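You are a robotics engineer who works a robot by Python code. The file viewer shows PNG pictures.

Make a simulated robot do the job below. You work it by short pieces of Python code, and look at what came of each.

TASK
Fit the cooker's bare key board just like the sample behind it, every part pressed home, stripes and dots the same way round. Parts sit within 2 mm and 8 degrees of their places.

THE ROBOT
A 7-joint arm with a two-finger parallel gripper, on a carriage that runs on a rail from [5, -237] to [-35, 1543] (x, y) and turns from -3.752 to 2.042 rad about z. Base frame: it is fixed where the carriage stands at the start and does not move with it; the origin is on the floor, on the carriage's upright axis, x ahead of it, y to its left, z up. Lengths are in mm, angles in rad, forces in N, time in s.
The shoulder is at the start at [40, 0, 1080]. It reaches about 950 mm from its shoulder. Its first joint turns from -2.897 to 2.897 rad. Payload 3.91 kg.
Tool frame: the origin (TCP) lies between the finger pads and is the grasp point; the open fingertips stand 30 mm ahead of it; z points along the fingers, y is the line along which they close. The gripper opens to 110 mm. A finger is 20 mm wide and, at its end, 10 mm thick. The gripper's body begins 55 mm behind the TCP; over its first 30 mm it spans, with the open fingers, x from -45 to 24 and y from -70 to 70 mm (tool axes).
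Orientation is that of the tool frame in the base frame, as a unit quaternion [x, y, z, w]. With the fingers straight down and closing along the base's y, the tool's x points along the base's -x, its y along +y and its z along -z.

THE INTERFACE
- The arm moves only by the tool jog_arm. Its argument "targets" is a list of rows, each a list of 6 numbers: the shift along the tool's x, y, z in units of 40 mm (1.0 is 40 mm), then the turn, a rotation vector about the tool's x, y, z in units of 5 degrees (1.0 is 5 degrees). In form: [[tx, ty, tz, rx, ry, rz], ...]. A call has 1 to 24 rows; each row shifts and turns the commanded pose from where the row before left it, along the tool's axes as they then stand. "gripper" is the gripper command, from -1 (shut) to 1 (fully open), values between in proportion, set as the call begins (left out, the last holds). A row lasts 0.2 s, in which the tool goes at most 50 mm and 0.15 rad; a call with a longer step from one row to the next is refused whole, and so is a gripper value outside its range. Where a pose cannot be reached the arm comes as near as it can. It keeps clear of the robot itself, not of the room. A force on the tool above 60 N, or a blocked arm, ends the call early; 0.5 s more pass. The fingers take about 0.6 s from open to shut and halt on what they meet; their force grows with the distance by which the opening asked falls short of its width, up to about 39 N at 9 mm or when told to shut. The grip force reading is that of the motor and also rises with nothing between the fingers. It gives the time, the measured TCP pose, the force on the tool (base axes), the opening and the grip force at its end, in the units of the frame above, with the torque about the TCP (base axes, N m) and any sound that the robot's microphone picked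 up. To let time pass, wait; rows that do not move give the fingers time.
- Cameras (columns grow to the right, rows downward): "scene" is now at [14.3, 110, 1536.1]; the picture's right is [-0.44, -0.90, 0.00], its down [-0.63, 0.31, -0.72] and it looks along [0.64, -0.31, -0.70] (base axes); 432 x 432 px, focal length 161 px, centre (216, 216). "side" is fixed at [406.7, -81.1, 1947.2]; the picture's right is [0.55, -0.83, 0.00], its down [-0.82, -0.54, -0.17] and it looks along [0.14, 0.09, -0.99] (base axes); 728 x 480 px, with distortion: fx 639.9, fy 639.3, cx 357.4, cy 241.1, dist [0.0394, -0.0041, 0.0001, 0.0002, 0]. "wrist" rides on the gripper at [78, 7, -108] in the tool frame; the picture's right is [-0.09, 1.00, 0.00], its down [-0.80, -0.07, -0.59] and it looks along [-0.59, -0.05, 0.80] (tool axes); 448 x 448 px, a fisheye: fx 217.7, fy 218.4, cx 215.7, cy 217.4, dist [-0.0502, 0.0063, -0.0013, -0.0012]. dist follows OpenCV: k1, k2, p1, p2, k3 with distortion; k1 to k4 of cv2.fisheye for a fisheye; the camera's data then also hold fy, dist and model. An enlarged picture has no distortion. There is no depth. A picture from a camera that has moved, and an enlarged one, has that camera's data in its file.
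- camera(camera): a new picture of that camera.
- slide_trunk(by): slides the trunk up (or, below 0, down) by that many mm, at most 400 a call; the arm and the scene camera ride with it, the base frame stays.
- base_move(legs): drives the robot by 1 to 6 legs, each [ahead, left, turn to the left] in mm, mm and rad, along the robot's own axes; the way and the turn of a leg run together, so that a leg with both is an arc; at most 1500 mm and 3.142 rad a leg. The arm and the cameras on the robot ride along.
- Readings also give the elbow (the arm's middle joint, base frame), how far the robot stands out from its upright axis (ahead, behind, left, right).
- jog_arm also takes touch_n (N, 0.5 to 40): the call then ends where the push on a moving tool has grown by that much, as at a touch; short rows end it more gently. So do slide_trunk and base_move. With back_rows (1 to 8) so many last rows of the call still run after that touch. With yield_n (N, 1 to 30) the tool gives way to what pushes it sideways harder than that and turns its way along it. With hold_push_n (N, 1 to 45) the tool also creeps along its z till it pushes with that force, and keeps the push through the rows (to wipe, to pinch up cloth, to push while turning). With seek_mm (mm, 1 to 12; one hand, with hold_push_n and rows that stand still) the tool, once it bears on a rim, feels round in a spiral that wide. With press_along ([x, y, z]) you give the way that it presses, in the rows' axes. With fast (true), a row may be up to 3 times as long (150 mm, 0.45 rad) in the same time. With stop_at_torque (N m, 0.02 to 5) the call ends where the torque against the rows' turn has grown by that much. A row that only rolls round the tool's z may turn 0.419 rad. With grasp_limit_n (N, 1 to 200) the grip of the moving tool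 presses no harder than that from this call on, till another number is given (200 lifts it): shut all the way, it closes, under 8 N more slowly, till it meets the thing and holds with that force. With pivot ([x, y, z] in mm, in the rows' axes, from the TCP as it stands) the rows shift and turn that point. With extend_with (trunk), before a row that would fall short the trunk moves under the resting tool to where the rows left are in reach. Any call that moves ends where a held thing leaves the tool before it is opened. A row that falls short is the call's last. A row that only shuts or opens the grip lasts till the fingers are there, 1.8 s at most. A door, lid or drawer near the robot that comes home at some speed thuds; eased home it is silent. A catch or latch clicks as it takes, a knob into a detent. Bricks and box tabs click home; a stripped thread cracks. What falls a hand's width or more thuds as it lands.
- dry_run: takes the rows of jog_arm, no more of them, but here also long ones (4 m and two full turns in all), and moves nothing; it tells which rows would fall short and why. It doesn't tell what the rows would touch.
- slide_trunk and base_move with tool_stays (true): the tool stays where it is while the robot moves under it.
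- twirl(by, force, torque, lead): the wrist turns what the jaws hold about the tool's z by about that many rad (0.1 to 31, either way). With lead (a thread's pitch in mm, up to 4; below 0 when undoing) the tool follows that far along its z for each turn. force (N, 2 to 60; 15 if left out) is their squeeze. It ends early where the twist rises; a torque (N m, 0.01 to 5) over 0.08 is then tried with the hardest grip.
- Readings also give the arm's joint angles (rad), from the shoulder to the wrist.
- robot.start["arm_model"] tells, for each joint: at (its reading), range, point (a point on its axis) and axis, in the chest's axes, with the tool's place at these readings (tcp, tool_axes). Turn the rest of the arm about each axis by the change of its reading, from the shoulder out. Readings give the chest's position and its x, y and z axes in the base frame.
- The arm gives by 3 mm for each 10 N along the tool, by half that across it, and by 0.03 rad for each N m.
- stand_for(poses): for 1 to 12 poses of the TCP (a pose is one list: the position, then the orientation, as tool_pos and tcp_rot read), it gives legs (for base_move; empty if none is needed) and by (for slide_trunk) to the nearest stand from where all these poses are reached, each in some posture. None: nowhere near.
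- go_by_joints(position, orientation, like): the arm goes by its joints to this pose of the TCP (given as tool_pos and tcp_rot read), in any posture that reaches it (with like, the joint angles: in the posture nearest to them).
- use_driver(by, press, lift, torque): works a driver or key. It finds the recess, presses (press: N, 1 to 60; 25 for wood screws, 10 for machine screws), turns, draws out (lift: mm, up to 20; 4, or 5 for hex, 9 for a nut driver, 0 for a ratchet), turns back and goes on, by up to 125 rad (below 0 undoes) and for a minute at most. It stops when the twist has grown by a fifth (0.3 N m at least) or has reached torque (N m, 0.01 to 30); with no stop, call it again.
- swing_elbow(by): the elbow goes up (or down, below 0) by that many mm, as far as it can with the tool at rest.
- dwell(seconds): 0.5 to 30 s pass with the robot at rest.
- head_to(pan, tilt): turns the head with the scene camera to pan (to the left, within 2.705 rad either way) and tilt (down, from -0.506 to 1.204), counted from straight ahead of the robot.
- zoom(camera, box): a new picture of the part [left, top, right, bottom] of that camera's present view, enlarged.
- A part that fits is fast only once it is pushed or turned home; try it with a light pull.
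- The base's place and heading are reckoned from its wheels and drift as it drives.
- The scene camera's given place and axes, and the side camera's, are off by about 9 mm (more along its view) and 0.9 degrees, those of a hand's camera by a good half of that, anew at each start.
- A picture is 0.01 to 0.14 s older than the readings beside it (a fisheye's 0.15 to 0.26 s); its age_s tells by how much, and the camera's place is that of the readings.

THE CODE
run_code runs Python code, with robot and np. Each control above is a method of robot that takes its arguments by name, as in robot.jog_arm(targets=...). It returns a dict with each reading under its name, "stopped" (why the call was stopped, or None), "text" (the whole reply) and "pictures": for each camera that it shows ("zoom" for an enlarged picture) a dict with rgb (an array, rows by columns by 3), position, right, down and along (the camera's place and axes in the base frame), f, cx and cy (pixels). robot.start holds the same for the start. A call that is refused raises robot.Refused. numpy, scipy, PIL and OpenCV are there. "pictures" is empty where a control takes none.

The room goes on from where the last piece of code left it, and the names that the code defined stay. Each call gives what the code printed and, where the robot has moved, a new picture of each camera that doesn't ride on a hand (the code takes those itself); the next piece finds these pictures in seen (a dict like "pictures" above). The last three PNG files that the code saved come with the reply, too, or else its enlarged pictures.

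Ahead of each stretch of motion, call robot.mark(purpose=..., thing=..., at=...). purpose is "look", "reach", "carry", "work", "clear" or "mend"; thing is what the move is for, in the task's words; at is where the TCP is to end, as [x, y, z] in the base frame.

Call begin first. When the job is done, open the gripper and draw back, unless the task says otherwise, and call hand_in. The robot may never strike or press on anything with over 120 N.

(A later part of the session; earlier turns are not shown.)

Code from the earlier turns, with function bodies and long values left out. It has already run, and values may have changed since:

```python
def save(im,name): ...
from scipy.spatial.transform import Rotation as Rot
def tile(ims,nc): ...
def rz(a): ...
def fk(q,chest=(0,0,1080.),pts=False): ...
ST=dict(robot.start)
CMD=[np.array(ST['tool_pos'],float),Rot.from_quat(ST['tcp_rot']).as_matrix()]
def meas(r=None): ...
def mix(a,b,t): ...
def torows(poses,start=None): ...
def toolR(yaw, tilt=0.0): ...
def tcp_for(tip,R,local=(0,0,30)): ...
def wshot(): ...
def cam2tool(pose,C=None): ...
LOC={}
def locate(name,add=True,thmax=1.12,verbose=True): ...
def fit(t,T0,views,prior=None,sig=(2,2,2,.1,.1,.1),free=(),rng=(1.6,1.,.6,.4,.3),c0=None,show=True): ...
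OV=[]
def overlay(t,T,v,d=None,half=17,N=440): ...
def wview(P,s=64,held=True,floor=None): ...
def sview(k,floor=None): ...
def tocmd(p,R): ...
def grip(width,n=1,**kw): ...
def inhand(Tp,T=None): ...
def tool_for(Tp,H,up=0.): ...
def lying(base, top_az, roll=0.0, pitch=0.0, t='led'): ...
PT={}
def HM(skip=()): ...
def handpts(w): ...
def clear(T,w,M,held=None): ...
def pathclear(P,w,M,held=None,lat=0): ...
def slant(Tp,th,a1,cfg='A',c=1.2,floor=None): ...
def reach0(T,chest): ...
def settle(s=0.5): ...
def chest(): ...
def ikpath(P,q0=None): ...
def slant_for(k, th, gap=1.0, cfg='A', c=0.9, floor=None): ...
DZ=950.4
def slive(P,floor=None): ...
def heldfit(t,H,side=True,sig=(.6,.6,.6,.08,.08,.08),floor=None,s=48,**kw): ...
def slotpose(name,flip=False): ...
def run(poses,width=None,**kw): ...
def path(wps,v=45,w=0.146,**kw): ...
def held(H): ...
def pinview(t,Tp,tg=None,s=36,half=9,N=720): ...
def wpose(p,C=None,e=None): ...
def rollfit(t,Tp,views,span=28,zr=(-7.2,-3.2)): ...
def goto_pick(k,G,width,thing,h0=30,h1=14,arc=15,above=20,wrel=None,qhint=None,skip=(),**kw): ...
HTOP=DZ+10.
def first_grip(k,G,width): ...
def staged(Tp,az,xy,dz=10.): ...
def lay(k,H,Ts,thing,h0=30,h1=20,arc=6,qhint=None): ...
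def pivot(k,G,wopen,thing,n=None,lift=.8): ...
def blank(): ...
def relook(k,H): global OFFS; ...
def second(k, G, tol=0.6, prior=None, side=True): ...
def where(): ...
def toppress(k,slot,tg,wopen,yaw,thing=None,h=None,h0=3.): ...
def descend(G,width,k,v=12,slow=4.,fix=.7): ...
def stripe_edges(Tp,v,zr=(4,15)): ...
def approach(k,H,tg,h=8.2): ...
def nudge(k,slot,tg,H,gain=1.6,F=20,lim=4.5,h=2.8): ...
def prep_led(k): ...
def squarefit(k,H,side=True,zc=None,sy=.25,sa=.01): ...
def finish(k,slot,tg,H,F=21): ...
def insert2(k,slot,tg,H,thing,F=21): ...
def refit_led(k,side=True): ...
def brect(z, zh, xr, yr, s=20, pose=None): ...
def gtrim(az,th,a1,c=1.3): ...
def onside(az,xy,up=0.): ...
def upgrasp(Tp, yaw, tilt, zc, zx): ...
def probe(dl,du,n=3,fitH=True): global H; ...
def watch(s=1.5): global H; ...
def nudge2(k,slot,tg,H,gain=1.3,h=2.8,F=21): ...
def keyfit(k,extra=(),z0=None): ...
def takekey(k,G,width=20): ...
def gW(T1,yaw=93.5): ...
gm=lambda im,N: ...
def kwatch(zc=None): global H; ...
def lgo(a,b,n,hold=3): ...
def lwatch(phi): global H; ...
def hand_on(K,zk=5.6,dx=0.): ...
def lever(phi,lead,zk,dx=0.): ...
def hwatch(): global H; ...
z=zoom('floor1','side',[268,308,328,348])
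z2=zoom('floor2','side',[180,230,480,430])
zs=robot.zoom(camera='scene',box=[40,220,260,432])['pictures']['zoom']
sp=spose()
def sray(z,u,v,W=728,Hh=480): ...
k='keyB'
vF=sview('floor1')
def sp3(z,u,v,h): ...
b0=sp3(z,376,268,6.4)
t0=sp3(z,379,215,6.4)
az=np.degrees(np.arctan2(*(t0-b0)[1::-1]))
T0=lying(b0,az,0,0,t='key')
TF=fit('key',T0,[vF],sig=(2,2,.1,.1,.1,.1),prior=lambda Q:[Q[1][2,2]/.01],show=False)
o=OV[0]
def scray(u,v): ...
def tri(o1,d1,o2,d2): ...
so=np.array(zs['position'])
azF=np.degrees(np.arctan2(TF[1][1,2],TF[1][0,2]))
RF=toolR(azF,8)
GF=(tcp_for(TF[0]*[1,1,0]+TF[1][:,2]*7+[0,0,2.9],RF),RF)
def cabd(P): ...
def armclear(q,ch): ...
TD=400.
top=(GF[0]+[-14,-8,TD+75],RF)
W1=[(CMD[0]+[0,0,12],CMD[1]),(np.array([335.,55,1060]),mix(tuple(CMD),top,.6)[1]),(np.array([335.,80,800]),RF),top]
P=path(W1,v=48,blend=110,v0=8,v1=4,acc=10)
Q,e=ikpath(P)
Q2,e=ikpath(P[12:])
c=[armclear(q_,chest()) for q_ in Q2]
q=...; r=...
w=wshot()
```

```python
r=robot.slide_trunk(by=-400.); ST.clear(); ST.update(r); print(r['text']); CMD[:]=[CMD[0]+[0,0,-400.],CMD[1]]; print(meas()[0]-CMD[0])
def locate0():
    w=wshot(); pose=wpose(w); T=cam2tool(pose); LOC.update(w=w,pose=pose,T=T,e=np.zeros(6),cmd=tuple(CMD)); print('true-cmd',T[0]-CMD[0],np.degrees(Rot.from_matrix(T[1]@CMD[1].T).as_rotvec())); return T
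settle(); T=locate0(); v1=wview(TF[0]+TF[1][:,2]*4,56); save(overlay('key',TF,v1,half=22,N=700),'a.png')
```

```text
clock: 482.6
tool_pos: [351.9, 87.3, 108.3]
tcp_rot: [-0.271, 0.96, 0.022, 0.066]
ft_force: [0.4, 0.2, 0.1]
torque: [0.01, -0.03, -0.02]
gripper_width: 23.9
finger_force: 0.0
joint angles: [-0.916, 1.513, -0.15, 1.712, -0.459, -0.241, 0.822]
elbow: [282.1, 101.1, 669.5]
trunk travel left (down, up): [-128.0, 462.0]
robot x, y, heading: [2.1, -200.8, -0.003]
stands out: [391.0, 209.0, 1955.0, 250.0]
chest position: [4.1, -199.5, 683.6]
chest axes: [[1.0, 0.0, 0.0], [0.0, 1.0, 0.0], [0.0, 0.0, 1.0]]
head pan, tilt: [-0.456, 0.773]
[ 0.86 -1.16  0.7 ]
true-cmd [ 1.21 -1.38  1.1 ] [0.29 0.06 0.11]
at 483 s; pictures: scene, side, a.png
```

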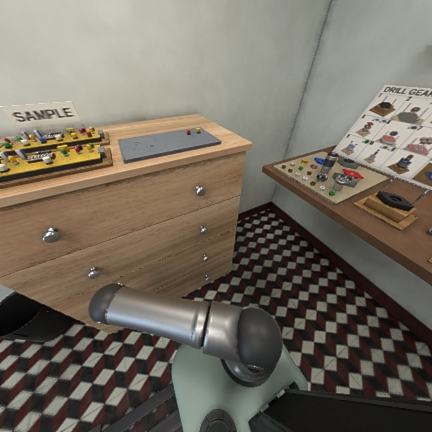

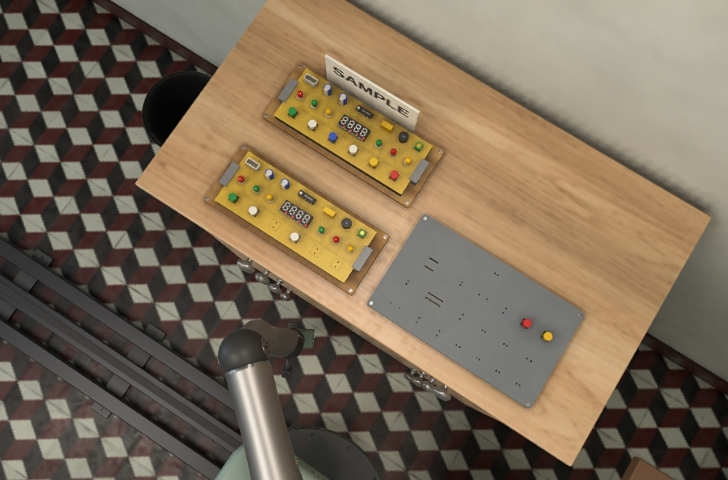

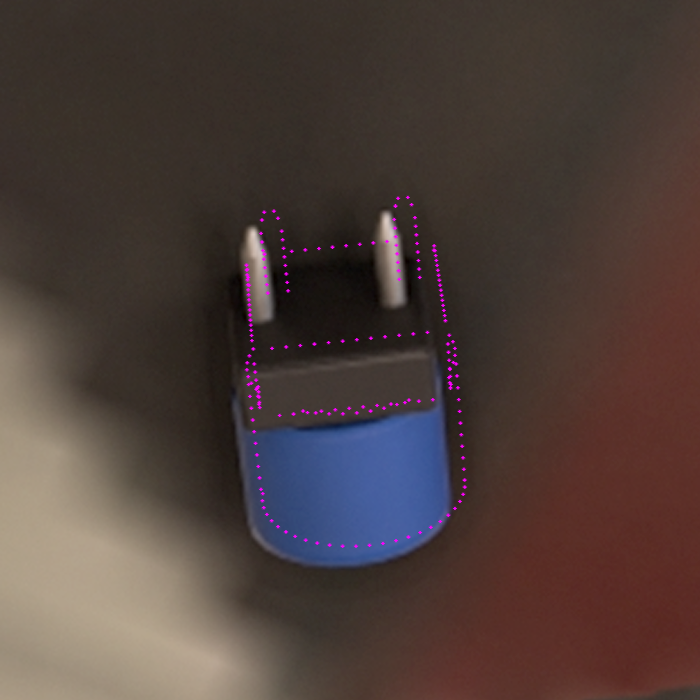

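```python
yl=T[1][:,1]; a=TF[1][:,2]; Ti=(TF[0]-yl*1.1+a*1.2,TF[1])
T1=fit('key',Ti,[v1],sig=(1.5,1.5,.2,.05,.1,.1),prior=lambda Q:[Q[1][2,2]/.01],show=False,rng=(1.,.6,.4,.3)); o=list(OV)
def gF(T1,zf=0.,c=2.9):
    az=np.degrees(np.arctan2(T1[1][1,2],T1[1][0,2])); R=toolR(az,8); return tcp_for(T1[0]*[1,1,0]+T1[1][:,2]*6.5*np.array([1,1,0])+[0,0,zf+c],R),R
G=gF(T1); g_=tocmd(*G); P=path([(g_[0]+[0,0,34],g_[1]),(g_[0]+[0,0,15],g_[1])],v=22,blend=20,v0=5,v1=2,acc=6); r=run(P+[P[-1]]*3); settle(); T=locate0(); print(ST['elbow'],armclear(np.array(ST['joint angles']),chest()))
v2=wview(T1[0]+a*4,60); T2=fit('key',T1,[v1,v2],sig=(3,3,3,.05,.1,.1),prior=lambda Q:[Q[1][2,2]/.01],show=False,rng=(1.6,1.,.6,.4,.3)); o+=list(OV)
T3=fit('key',T1,[v2],sig=(3,3,.05,.05,.1,.1),prior=lambda Q:[Q[1][2,2]/.01],show=False,rng=(1.6,1.,.6,.4,.3)); save(tile(o+OV,4),'a.png')
```

```text
fit key pos [364.29  94.78   6.4 ] axis [0.86 0.52 0.  ] x [-0.52  0.85 -0.07] moved [0.07 0.1  0.04] [-0.58 -0.72 -0.02] sd [0.13 0.08 0.2 ] [0.91 0.68 0.34] {}
t 485.0 d_cmd [ 0.2 -0.8 -0. ] F [-1.0, 0.1, 0.2] w 23.9 q [-0.88  1.68 -0.12  1.48 -0.46 -0.17  0.81]  mean force: [0.01, 0.22, 0.11]
true-cmd [-0.13  0.43  2.03] [ 0.38 -0.    0.  ]
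[284.8, 84.8, 608.4] ({'upper': 71, 'fore': 59, 'fore2': 40, 'hand': 34}, array([286.,  85., 607.]))
fit key pos [363.79  94.63   7.36] axis [ 0.86  0.51 -0.  ] x [-0.51  0.85 -0.11] moved [-0.49 -0.18  0.92] [-2.01 -0.9  -0.24] sd [0.3  0.15 0.5 ] [0.69 0.53 0.29] {}
fit key pos [364.08  95.79   6.42] axis [0.82 0.57 0.  ] x [-0.57  0.81 -0.12] moved [-0.46  1.4  -0.  ] [-2.6  -1.5   3.87] sd [0.09 0.07 0.05] [0.94 0.74 0.47] {}
at 486 s; pictures: scene, side, a.png
```

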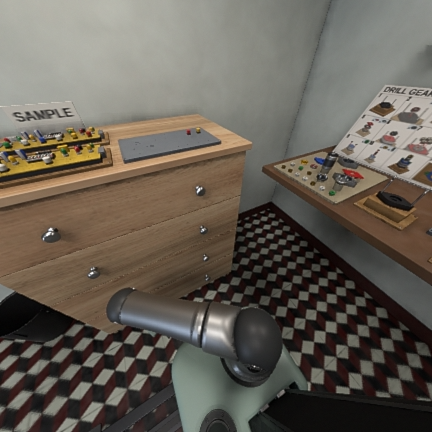

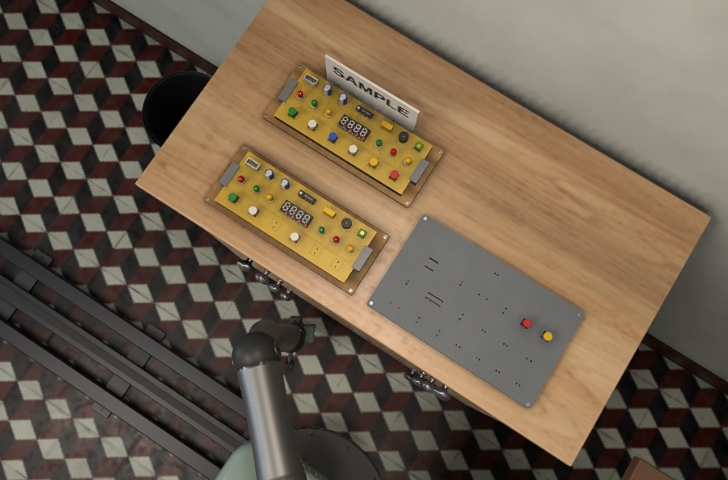

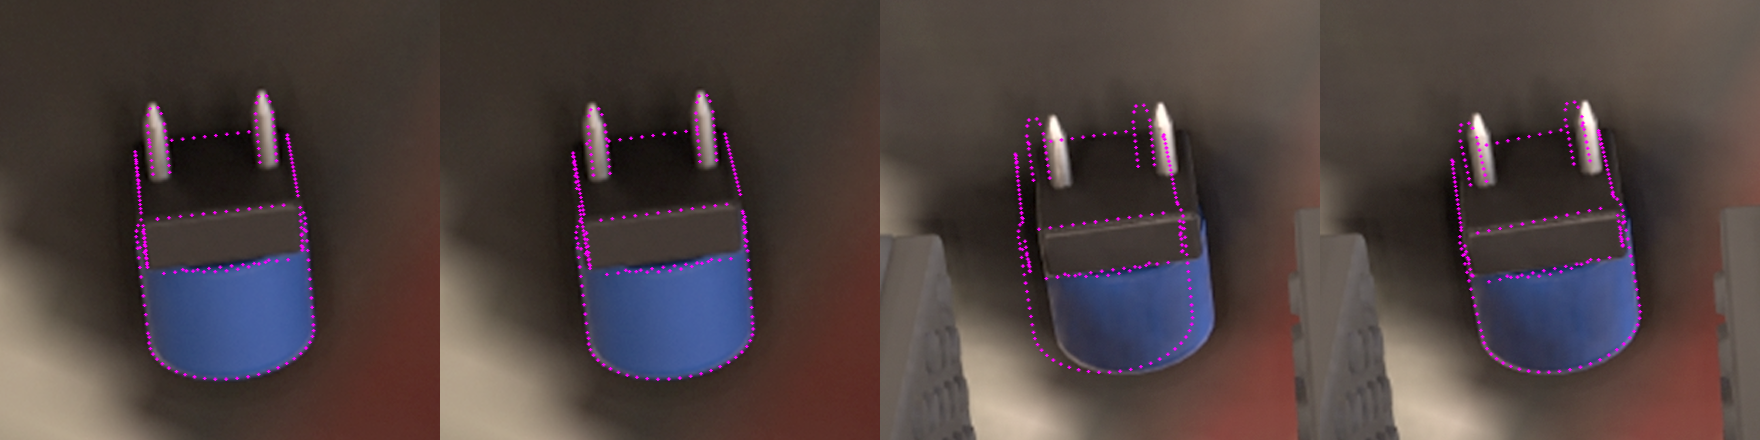

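```python
yl=T[1][:,1]; Ti=(T1[0]+yl*1.7+[0,0,.6],T1[1]); T3=fit('key',Ti,[v2],sig=(1,1,.6,.05,.1,.03),prior=lambda Q:[Q[1][2,2]/.01],show=False,rng=(.8,.6,.4,.3)); o=list(OV); PT[k]=T3
G=gF(T3,zf=T3[0][2]-6.3,c=2.6); g_=tocmd(*G); print(g_[0]-CMD[0])
r=run([(g_[0]+[0,0,z],g_[1]) for z in(11,7,4,2,.8,0,0)],touch_n=3.)
if r['stopped']: CMD[:]=[np.array([g_[0][0],g_[0][1],CMD[0][2]]),g_[1]]
settle(); T=locate0(); v3=wview(T3[0]+a*4,64); T4=fit('key',T3,[v3],sig=(1.5,1.5,.3,.05,.1,.03),prior=lambda Q:[Q[1][2,2]/.01],show=False,rng=(1.6,1,.6,.4,.3)); print(inhand(T4)[0],ST['mean force']); save(tile(o+OV,2),'a.png')
```

```text
fit key pos [363.    96.06   7.25] axis [0.86 0.52 0.  ] x [-0.52  0.85 -0.09] moved [-0.41 -0.19  0.22] [-0.92 -0.33 -0.03] sd [0.3  0.14 0.44] [0.84 0.64 0.36] {}
[  0.05  -0.55 -15.28]
t 487.1 d_cmd [1.4 0.5 0.9] F [-0.1, 0.6, 0.5] w 23.9 q [-0.87  1.72 -0.12  1.43 -0.46 -0.16  0.81]  
true-cmd [ 1.36 -0.74  0.56] [ 0.47 -0.03 -0.09]
fit key pos [362.91  95.25   7.22] axis [ 0.89  0.46 -0.  ] x [-0.46  0.89 -0.03] moved [ 0.12 -1.17 -0.05] [ 2.86  1.8  -3.48] sd [0.23 0.12 0.28] [0.97 0.71 0.42] {}
[ 6.9   1.1  23.83] [0.25, 0.09, 0.48]
at 488 s; pictures: scene, side, a.png
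```

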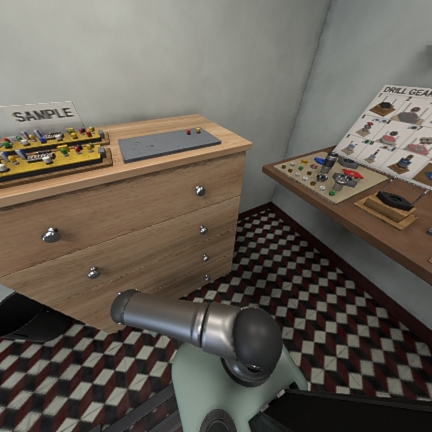

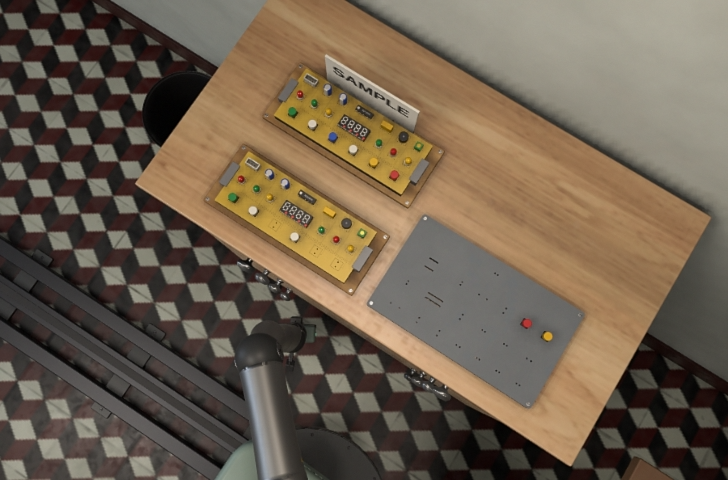

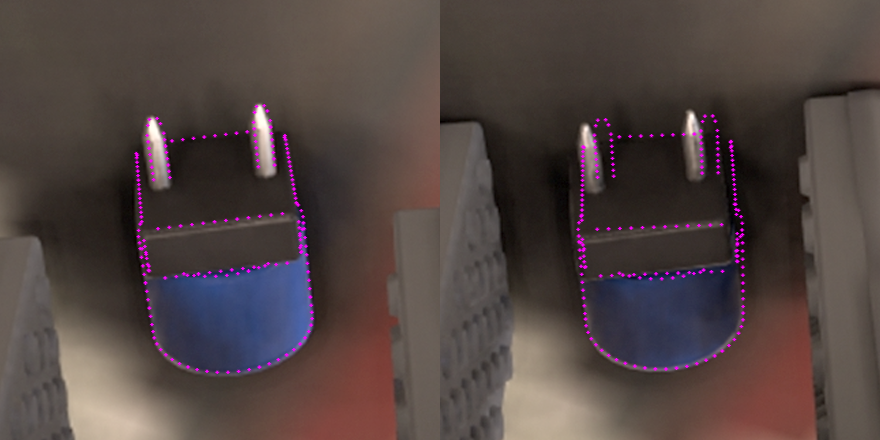

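```python
grip(0,n=3); T=locate0(); H=inhand(T3); H=(np.array([6.7,0,24.]),H[1]); 
Tq,H=heldfit('key',H,side=False,show=False,sig=(1.5,1.5,1.5,.06,.06,.06),rng=(1.2,.8,.5,.3)); print(H[1],ST['finger_force']); save(overlay('key',Tq,wview(Tq[0]+Tq[1][:,2]*4,56),half=16,N=600),'a.png')
```

```text
t 488.6 d_cmd [1.4 0.5 1. ] F [-0.1, 0.6, 0.3] w 11.4 q [-0.87  1.72 -0.11  1.43 -0.46 -0.14  0.81]  mean force: [0.03, 0.22, 0.08]
true-cmd [-0.14 -1.13  1.6 ] [ 0.07  0.15 -0.1 ]
fit key pos [362.55  94.2    7.75] axis [ 0.86  0.52 -0.02] x [-0.52  0.85 -0.06] moved [ 0.46  0.33 -0.55] [ 0.51  1.85 -0.02] sd [0.56 0.28 0.72] [1.77 1.15 0.95] {}
in hand [ 6.19  0.04 24.47] change [-0.51  0.04  0.47] [-1.38  1.32  0.2 ] corners along the part [-2.9, 16.86]
[[ 0.01 -0.16 -0.99]
 [ 1.    0.06  0.  ]
 [ 0.06 -0.99  0.16]] 39.6
at 489 s; pictures: scene, side, a.png
```

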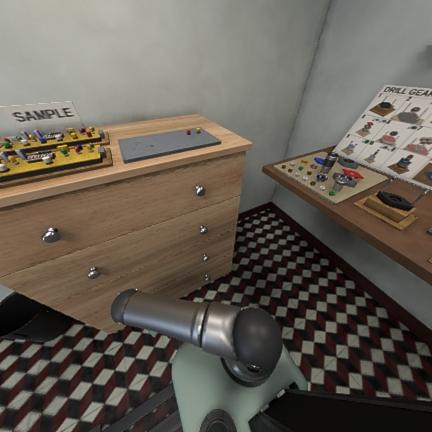

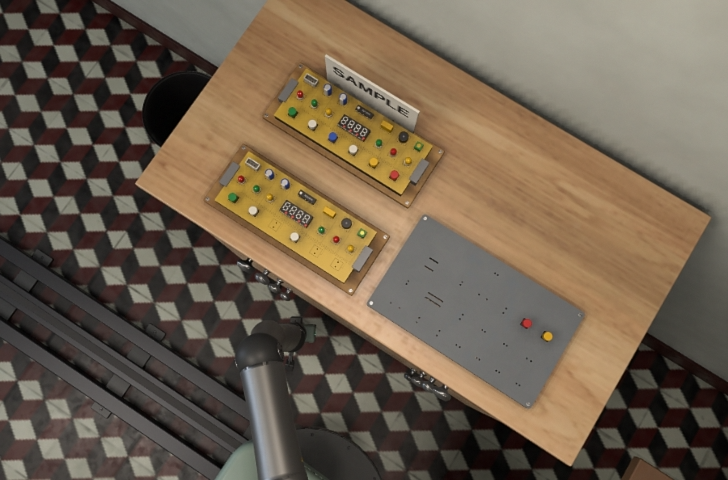

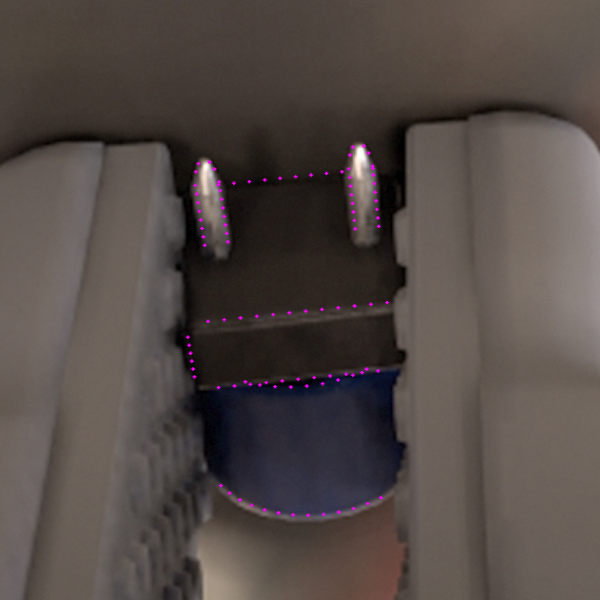

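```python
robot.mark(purpose='carry',thing='blue key, back up from the floor',at=[561.,-190.,993.])
P=path([(CMD[0]+[0,0,25],CMD[1]),(CMD[0]+[-14,-8,60],CMD[1])],v=25,blend=20,v0=4,v1=4,acc=7); r=run(P)
q=np.array(ST['joint angles']); print([armclear(q,chest()+[0,0,dz])[0] for dz in(0,100,200,300,400)]); assert not r['stopped'] and ST['gripper_width']>10
r=robot.slide_trunk(by=400.); ST.clear(); ST.update(r); print(r['text']); CMD[:]=[CMD[0]+[0,0,400.],CMD[1]]; print(meas()[0]-CMD[0])
settle(); T=locate0(); Tq,H2=heldfit('key',H,side=False,show=False,sig=(.5,.5,.5,.06,.06,.06),rng=(1.2,.8,.5,.3)); save(OV[0],'a.png')
```

```text
t 490.0 d_cmd [ 2.2 -0.8  2. ] F [-0.2, -0.4, 0.0] w 11.4 q [-0.91  1.55 -0.14  1.66 -0.42 -0.22  0.79]  
[{'upper': 71, 'fore': 54, 'fore2': 48, 'hand': 41}, {'upper': 85, 'fore': 36, 'fore2': 45, 'hand': 48}, {'upper': 71, 'fore': 55, 'fore2': 47, 'hand': 46}, {'upper': 77, 'fore': 35, 'fore2': 45, 'hand': 48}, {'upper': 109, 'fore': 45, 'fore2': 47, 'hand': 48}]
clock: 495.4
tool_pos: [352.4, 88.3, 492.3]
tcp_rot: [-0.268, 0.961, 0.017, 0.065]
ft_force: [0.3, 0.7, 0.6]
torque: [-0.02, 0.0, 0.01]
gripper_width: 11.4
finger_force: 39.1
joint angles: [-0.915, 1.55, -0.147, 1.669, -0.442, -0.22, 0.817]
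elbow: [281.1, 99.1, 1054.2]
trunk travel left (down, up): [-528.0, 62.0]
robot x, y, heading: [2.2, -200.8, -0.003]
stands out: [391.0, 209.0, 1955.0, 250.0]
chest position: [5.3, -199.8, 1083.2]
chest axes: [[1.0, 0.0, 0.0], [0.0, 1.0, 0.0], [0.0, 0.0, 1.0]]
head pan, tilt: [-0.456, 0.773]
[ 1.28 -0.53  1.07]
true-cmd [ 1.82 -1.62  3.16] [-0.02  0.06  0.02]
fit key pos [350.81  85.7  469.16] axis [0.85 0.53 0.  ] x [-0.53  0.85 -0.05] moved [0.22 0.1  0.01] [ 1.38 -0.68  0.55] sd [0.3  0.2  0.36] [1.96 1.25 0.95] {}
in hand [ 5.98 -0.06 24.65] change [-0.22 -0.1   0.18] [-0.9  -1.3  -0.43] corners along the part [-3.27, 16.55]
at 496 s; pictures: scene, side, a.png
```

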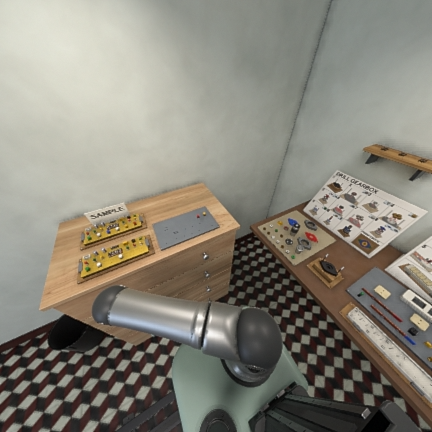

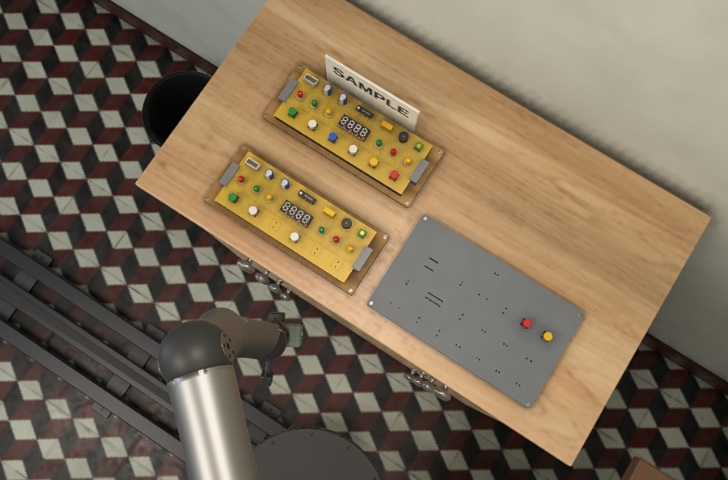

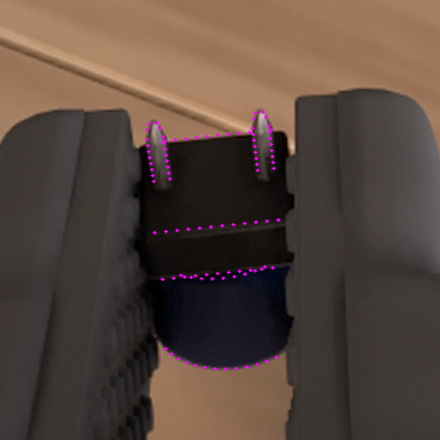

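```python
H=((H[0]+H2[0])/2,H2[1]); Tq=held(H); yl=LOC['T'][1][:,1]; a=Tq[1][:,2]; p_=np.arcsin(a[2])
Rl=min([Rot.from_rotvec(yl*s*p_).as_matrix() for s in(1,-1)],key=lambda R:abs((R@a)[2]))
Ts=staged((Tq[0],Rl@Tq[1]),97,(561,-196)); Ts=(np.r_[Ts[0][:2],HTOP+6.42+.7],Ts[1]); L=tool_for(Ts,H); print(L[1][:,2],clear(L,20,HM([k])))
hov=(L[0]+[0,0,15],L[1]); Rm=mix(tuple(CMD),hov,.12)[1]
W1=[(np.array([335.,80,800]),CMD[1]),(np.array([335.,50,1075]),Rm),(np.array([480.,-90,1075]),mix(tuple(CMD),hov,.65)[1]),(hov[0]+[0,0,30],hov[1]),hov]
P=path(W1,v=40,blend=110,v0=5,v1=2,acc=7); Q,e=ikpath(P); print(len(P),e)
for q in Q[::2]: print(q,armclear(q,chest()))
print(robot.dry_run(targets=torows(P[1::2]))['text']); print(pathclear(P[-12:],12,HM([k]),('key',H)) if 0 else [clear(T_,12,HM([k]),('key',H)) for T_ in P[-8::2]]); blank()
```

```text
[-0.01  0.13 -0.99] {'fing': 1.1, 'body': 83.1, 'motor': 92.8, 'cam': 102.5, 'wrist': 125.6}
28 9.562425133177719e-05
[-0.93  1.53 -0.15  1.69 -0.43 -0.23  0.82] ({'upper': 116, 'fore': 49, 'fore2': 49, 'hand': 50}, array([ 278.,  102., 1060.]))
[-0.94  1.44 -0.16  1.8  -0.44 -0.24  0.81] ({'upper': 141, 'fore': 54, 'fore2': 52, 'hand': 47}, array([ 277.,  104., 1097.]))
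[-0.94  1.27 -0.16  1.95 -0.46 -0.22  0.81] ({'upper': 192, 'fore': 86, 'fore2': 55, 'hand': 56}, array([ 272.,   98., 1161.]))
[-0.92  1.05 -0.14  2.1  -0.49 -0.16  0.8 ] ({'upper': 255, 'fore': 148, 'fore2': 54, 'hand': 55}, array([ 262.,   73., 1239.]))
[-0.85  0.83 -0.08  2.22 -0.52 -0.04  0.78] ({'upper': 308, 'fore': 212, 'fore2': 56, 'hand': 51}, array([ 248.,   28., 1313.]))
[-0.71  0.6   0.07  2.29 -0.52  0.14  0.72] ({'upper': 330, 'fore': 276, 'fore2': 86, 'hand': 44}, array([ 229.,  -37., 1376.]))
[-0.51  0.39  0.28  2.31 -0.4   0.35  0.53] ({'upper': 340, 'fore': 340, 'fore2': 143, 'hand': 52}, array([ 195., -103., 1421.]))
[-0.37  0.2   0.4   2.28 -0.18  0.55  0.26] ({'upper': 341, 'fore': 402, 'fore2': 198, 'hand': 68}, array([ 141., -147., 1449.]))
[-0.25  0.06  0.38  2.21 -0.01  0.74 -0.14] ({'upper': 341, 'fore': 442, 'fore2': 239, 'hand': 88}, array([  99., -172., 1460.]))
[-0.12  0.09  0.3   2.11  0.06  0.83 -0.62] ({'upper': 341, 'fore': 432, 'fore2': 236, 'hand': 63}, array([ 113., -180., 1459.]))
[ 0.02  0.19  0.27  2.    0.08  0.88 -1.04] ({'upper': 341, 'fore': 403, 'fore2': 221, 'hand': 45}, array([ 153., -192., 1450.]))
[ 0.15  0.32  0.26  1.86  0.06  0.94 -1.4 ] ({'upper': 340, 'fore': 368, 'fore2': 207, 'hand': 31}, array([ 199., -212., 1433.]))
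[ 0.23  0.43  0.27  1.76  0.03  0.97 -1.64] ({'upper': 334, 'fore': 337, 'fore2': 187, 'hand': 11}, array([ 235., -233., 1413.]))
[ 0.24  0.49  0.27  1.74  0.01  0.94 -1.7 ] ({'upper': 329, 'fore': 317, 'fore2': 163, 'hand': 0}, array([ 252., -241., 1402.]))
every row is in reach
[{'fing': 79.6, 'body': 161.9, 'motor': 171.4, 'cam': 204.0, 'wrist': 205.5, 'part': 81.3}, {'fing': 65.9, 'body': 148.0, 'motor': 157.6, 'cam': 179.6, 'wrist': 190.4, 'part': 65.5}, {'fing': 46.2, 'body': 128.2, 'motor': 137.9, 'cam': 159.9, 'wrist': 170.7, 'part': 45.9}, {'fing': 21.8, 'body': 103.8, 'motor': 113.5, 'cam': 123.2, 'wrist': 146.3, 'part': 21.4}]
at 496 s; pictures: scene, side, a.png
```

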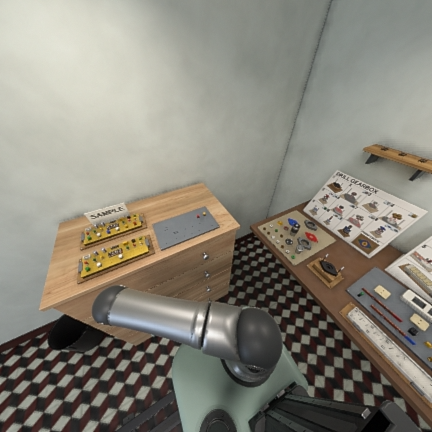

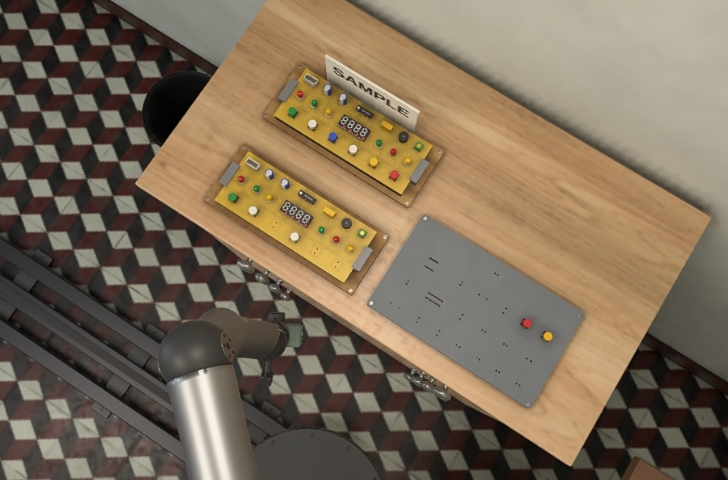

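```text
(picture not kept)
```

```python
robot.mark(purpose='carry',thing='blue key, laid on the holder for a new grip',at=list(map(float,L[0])))
r=run(P+[P[-1]]*2); assert not r['stopped']; settle(); T=locate('x',add=False)
Tq,H2=heldfit('key',H,side=False,show=False,sig=(.5,.5,.5,.06,.06,.06),rng=(1.2,.8,.5,.3)); save(OV[0],'a.png')
```

```text
t 497.6 d_cmd [ 0.9 -1.   1.1] F [0.2, 0.2, -0.8] w 11.4 q [-0.91  1.16 -0.14  2.03 -0.45 -0.18  0.76]  
t 502.5 d_cmd [ 2.2 -0.9  1.7] F [0.3, -0.3, 0.4] w 11.3 q [ 0.34  0.52  0.39  1.74 -0.07  0.93 -1.64]  mean force: [0.02, 0.26, -0.36]
x holes 19 rms 0.14 e [-1.03  0.39  0.17] [-0.02 -0.08  0.08] sd [0.08 0.09 0.05] | true-cmd [ 0.84 -2.12  1.24] [ 0.12  0.06 -0.07]
fit key pos [ 561.89 -198.07  983.64] axis [-0.13  0.99  0.  ] x [-0.99 -0.12 -0.04] moved [ 0.04 -0.   -0.11] [-0.09  0.32  0.29] sd [0.18 0.32 0.37] [1.   2.54 1.11] {}
in hand [ 6.1  -0.08 24.66] change [ 0.02 -0.07  0.1 ] [-0.36  0.06 -0.24] corners along the part [-3.14, 16.67]
at 503 s; pictures: scene, side, a.png
```

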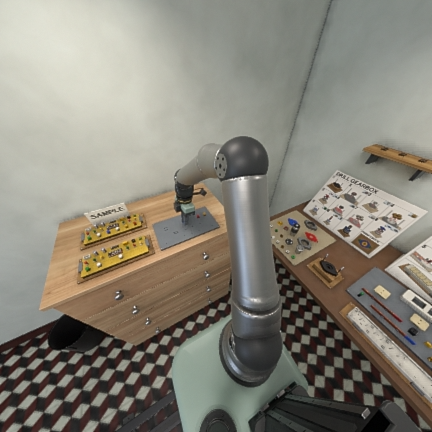

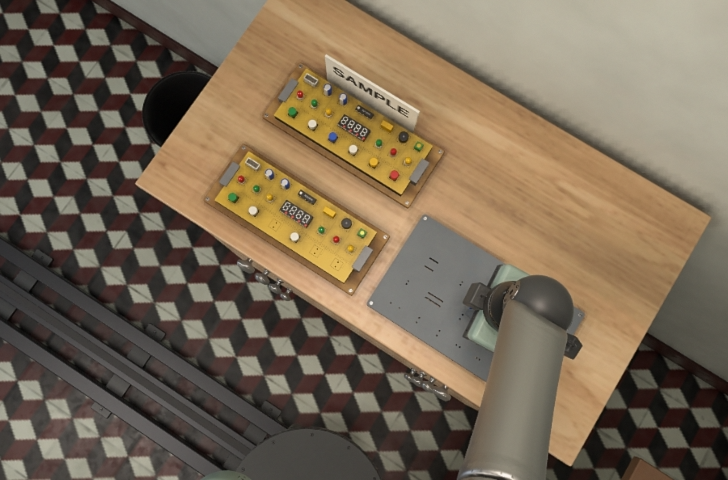

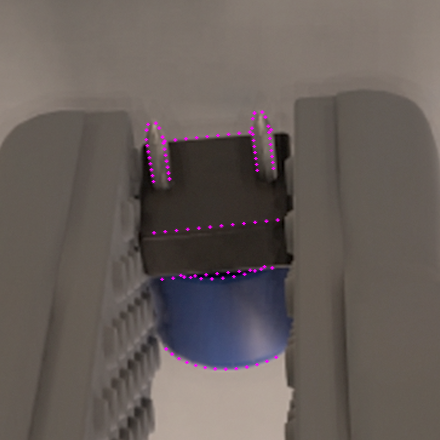

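```python
CMD[:]=[CMD[0]+[3.4,-2.0,1.4],CMD[1]]; LOC['cmd']=tuple(CMD); OFFS=np.array([2.4,-.1,.3]); H=H2
Tq=held(H); Ts=(np.r_[Tq[0][:2],HTOP+6.42+.7],Tq[1]); L=tocmd(*tool_for(Ts,H)); print(clear(tool_for(Ts,H),20,HM([k])))
r=run([(L[0]+[0,0,z],L[1]) for z in(12,7,3.5,1.5,.5,0,0,0)]); PT[k]=Ts; settle(); Tq=relook(k,H); T=LOC['T']; print('corner',(T[0]+T[1]@[10,0,30])[2]-HTOP); blank()
```

```text
{'fing': 1.2, 'body': 83.2, 'motor': 93.0, 'cam': 102.4, 'wrist': 125.6}
t 504.7 d_cmd [-2.2 -0.  -0.8] F [0.0, 0.1, 0.0] w 11.3 q [ 0.34  0.54  0.39  1.75 -0.08  0.9  -1.64]  mean force: [0.15, 0.1, -0.22]
x holes 19 rms 0.21 e [-1.46 -0.43 -0.8 ] [-0.03 -0.12  0.04] sd [0.07 0.07 0.05] | true-cmd [-2.96 -1.06 -0.72] [ 0.17  0.1  -0.06]
part vs planned [-0.42 -0.92 -0.56]
corner 0.7323776200236125
at 505 s; pictures: scene, side, a.png
```

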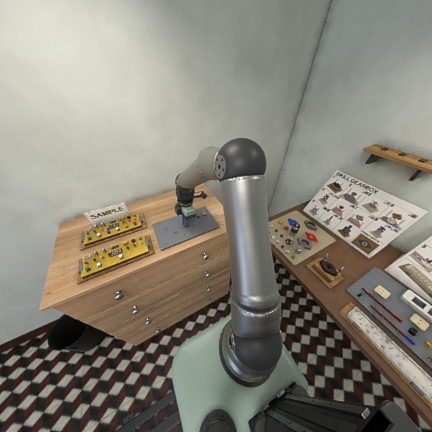

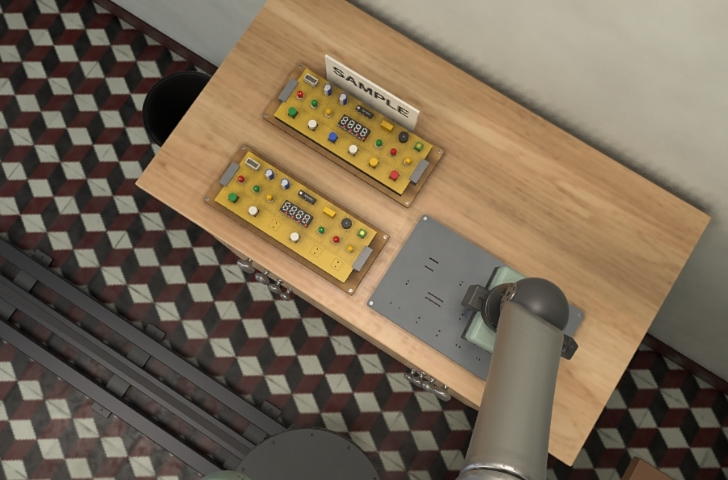

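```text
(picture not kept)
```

```python
PT[k]=(np.r_[Tq[0][:2],HTOP+6.3],Tq[1]); G2=slant_for(k,61,-2.3,c=1.5,floor=HTOP); print(clear(G2,20,HM([k])))
T=pivot(k,G2,20,'blue key')
c=PT[k][0]+PT[k][1]@[0,0,4]; vs=[wview(c,56),slive(c)]
T1=fit('key',PT[k],vs,sig=(1.5,1.5,1.5,.1,.06,.1),prior=lambda Q:[(Q[0][2]-HTOP-6.2)/.25,Q[1][2,2]/.02]); print(inhand(T1)); rollfit('key',T1,vs[:1],span=20); print(slant((T1[0],T1[1]),61,7.4,c=1.3,floor=HTOP)[0]-T[0])
```

```text
a1 7.4
{'fing': 1.5, 'body': 29.6, 'motor': 11.0, 'cam': 126.6, 'wrist': 30.7}
rows 15 clear {'fing': (1.4, 0.0), 'body': (29.9, 11.7), 'motor': (11.3, 11.7), 'cam': (102.8, 0.0), 'wrist': (31.8, 11.7)}
t 508.6 d_cmd [-1.2 -0.2 -1.3] F [-0.2, -0.5, 0.1] w 20.8 q [-0.45  0.73 -0.07  1.74 -1.01  1.3  -0.69]  mean force: [0.28, 0.11, -0.1]
x holes 17 rms 0.12 e [-0.05 -0.3   0.69] [-0.04  0.08  0.08] sd [0.13 0.06 0.07] | true-cmd [-1.44 -0.43 -0.76] [ 0.34  0.09 -0.11]
fit key pos [ 560.98 -198.36  966.42] axis [-0.11  0.99  0.01] x [-0.99 -0.11 -0.03] moved [-0.37  0.65 -0.2 ] [ 0.69  0.47 -0.93] sd [0.04 0.05 0.14] [0.44 0.76 0.33] {}
(array([-2.52,  1.22, 32.88]), array([[-0.04,  0.88, -0.48],
       [ 1.  ,  0.04, -0.01],
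       [ 0.  , -0.48, -0.88]]))
roll ['best -1.5 (-1.5..-1.5) ncc 0.98'] joint -1.5
[-0.99  1.25  0.26]
at 509 s; pictures: scene, side, fit.png
```

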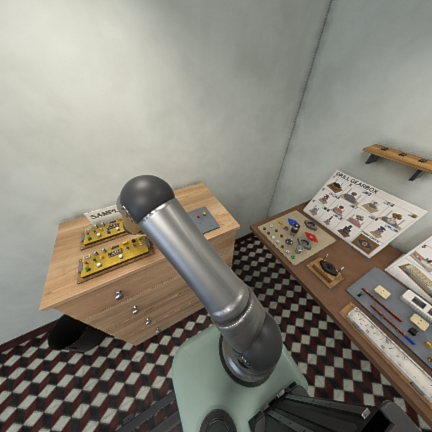

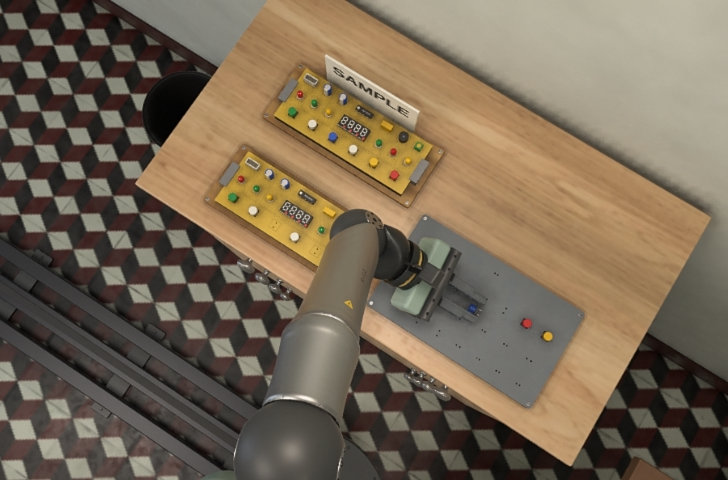

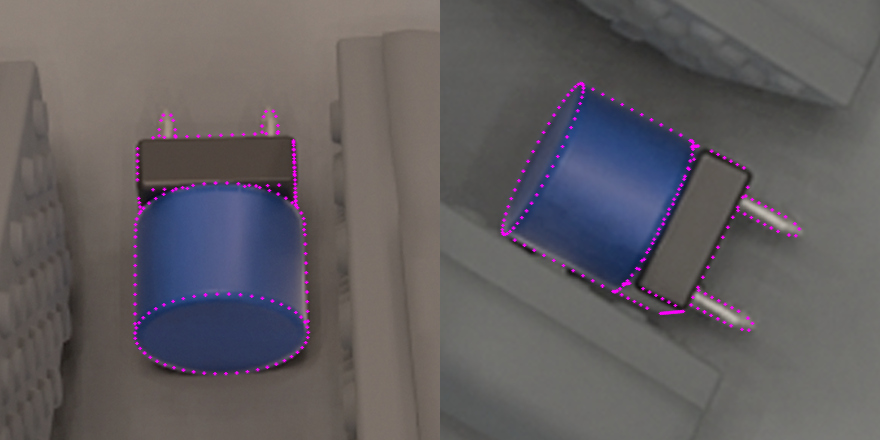

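```python
PT[k]=(T1[0],T1[1]@rz(np.radians(-1.2))); G2=slant_for(k,61,-2.5,c=1.2,floor=HTOP)
g_=tocmd(*G2); print(g_[0]-CMD[0]); run([g_,g_]); grip(0,n=3); T=locate('x',add=False); H=inhand(PT[k]); print(H[0]); H=(H[0]*[1,0,1]+[0,.15,0],H[1]); T0=held(H)
Tq,H=heldfit('key',H,side=True,prior=lambda Q:[(Q[0][2]-HTOP-6.2)/.3,(Q[1][:,2]@T[1][:,1])/.02,Q[1][2,2]/.03],sig=(.6,.6,.6,.04,.04,.04),show=False,rng=(1.,.6,.4,.3))
c=Tq[0]+Tq[1]@[0,0,-3]; a=rollfit('key',Tq,[wview(c,60)],span=12)
save(tile(OV+[pinview('key',Tq,None,s=40,half=10,N=440)],3),'fit.png')
I=tool_for(slotpose('kB',1),H,3.2); print(I[1][:,2],[clear(I,w,HM([k])) for w in(11.5,16)],reach0(I,chest()))
```

```text
a1 7.0
[-0.94  0.85  0.16]
t 509.2 d_cmd [-0.7  0.6 -1. ] F [-0.8, -0.7, 0.8] w 20.8 q [-0.46  0.73 -0.07  1.74 -1.01  1.31 -0.68]  
t 510.1 d_cmd [-0.9  0.4 -0.9] F [-0.1, -0.6, 0.7] w 11.9 q [-0.46  0.73 -0.07  1.74 -1.01  1.31 -0.68]  mean force: [0.15, 0.19, -0.18]
x holes 18 rms 0.14 e [-1.42 -0.03 -0.06] [0.04 0.08 0.04] sd [0.12 0.05 0.07] | true-cmd [-2.04 -0.18 -1.14] [ 0.07 -0.07  0.22]
[-2.08 -0.36 33.87]
fit key pos [ 560.39 -198.61  966.69] axis [-0.13  0.99  0.01] x [-0.99 -0.13 -0.05] moved [-0.21 -0.22  0.27] [-0.04  0.19  1.14] sd [0.07 0.07 0.17] [0.59 1.3  0.39] {}
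in hand [-1.75  0.25 33.91] change [0.33 0.1  0.03] [ 0.9   0.02 -0.71] corners along the part [-2.04, 7.31]
roll ['best 9.5 (9.0..10.0) ncc 0.72'] joint 9.5
[-0.05  0.47 -0.88] [{'fing': 0.5, 'body': 51.9, 'motor': 86.2, 'cam': 68.1, 'wrist': 86.2}, {'fing': 0.5, 'body': 51.9, 'motor': 86.2, 'cam': 68.1, 'wrist': 86.2}] (array([-0.44,  0.51,  0.  ,  1.78,  0.67,  0.79, -1.66]), np.float64(0.0032207556185437896))
at 510 s; pictures: scene, side, fit.png
```

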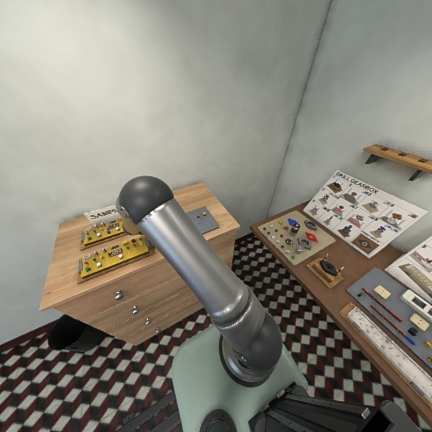

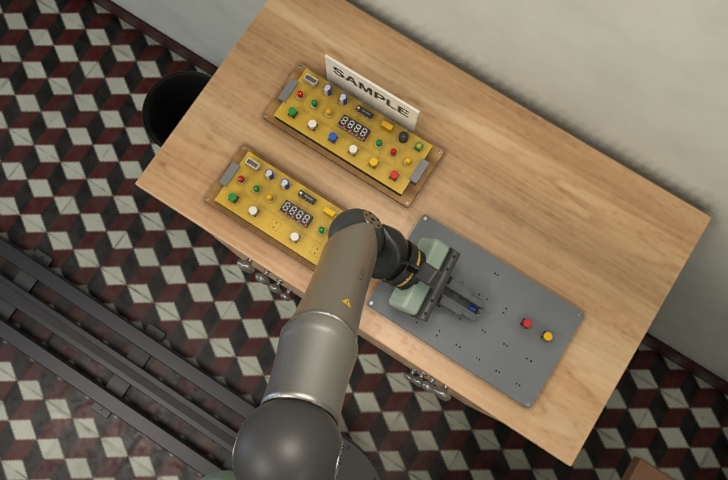

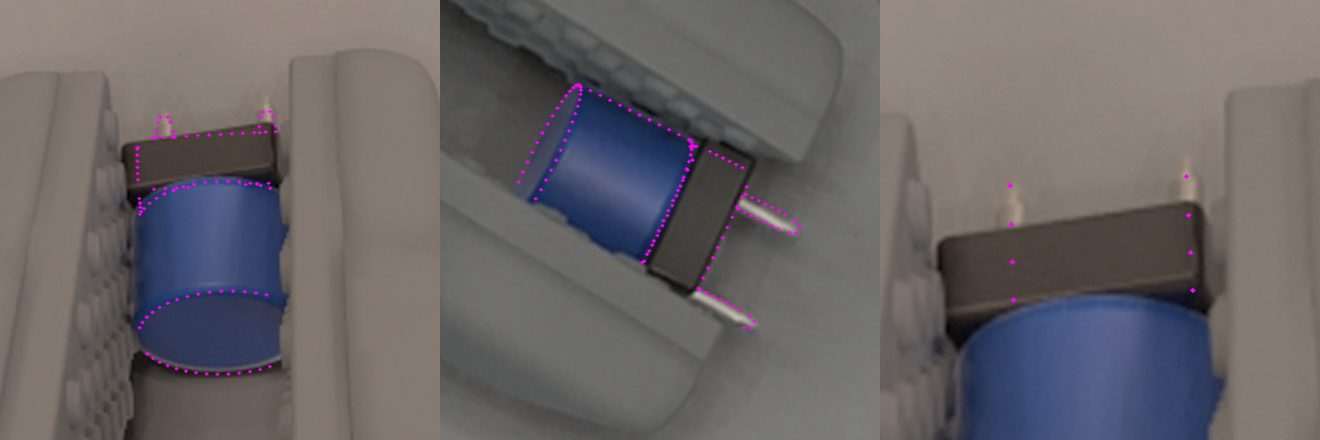

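```python
H=(H[0]+[.2,-.1,0],H[1]@rz(np.radians(10))); T=locate('x',add=False); T0=held(H)
Tq,H=heldfit('key',H,side=True,prior=lambda Q:[(Q[0][2]-HTOP-6.6)/.5,(Q[1][:,2]@T[1][:,1])/.04,Q[1][2,2]/.04],sig=(.6,.6,.6,.04,.04,.04),show=False,rng=(1.,.6,.4,.3))
c=Tq[0]+Tq[1]@[0,0,-3]; a=rollfit('key',Tq,[wview(c,60)],span=12); print('pin line vs closing',np.degrees(np.arccos(abs(Tq[1][:,0]@T[1][:,1]))))
save(tile(OV+[pinview('key',Tq,None,s=40,half=10,N=440)],3),'fit.png')
I=tool_for(slotpose('kB',1),H,3.2); print(I[1][:,2],[clear(I,w,HM([k])) for w in(11.5,16)],reach0(I,chest()))
```

```text
x holes 18 rms 0.14 e [-1.42 -0.03 -0.06] [0.04 0.08 0.04] sd [0.12 0.05 0.07] | true-cmd [-2.04 -0.18 -1.14] [ 0.07 -0.07  0.22]
fit key pos [ 560.14 -198.47  967.37] axis [-0.12  0.99  0.02] x [-0.98 -0.12  0.13] moved [-0.28  0.24  0.56] [ 0.4   0.41 -0.66] sd [0.07 0.07 0.16] [0.58 1.35 0.43] {}
in hand [-1.24  0.48 33.42] change [ 0.31  0.33 -0.48] [-0.75 -0.45  0.  ] corners along the part [-2.14, 7.07]
roll ['best -0.5 (-0.5..0.0) ncc 0.70'] joint -0.5
pin line vs closing 7.502732638040177
[ 0.05  0.46 -0.89] [{'fing': 0.6, 'body': 53.3, 'motor': 86.6, 'cam': 78.5, 'wrist': 100.8}, {'fing': 0.6, 'body': 53.3, 'motor': 86.6, 'cam': 78.5, 'wrist': 100.8}] (array([-0.47,  0.47,  0.  ,  1.85,  0.68,  0.66, -1.5 ]), np.float64(4.424727575571648e-13))
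at 510 s; pictures: fit.png
```

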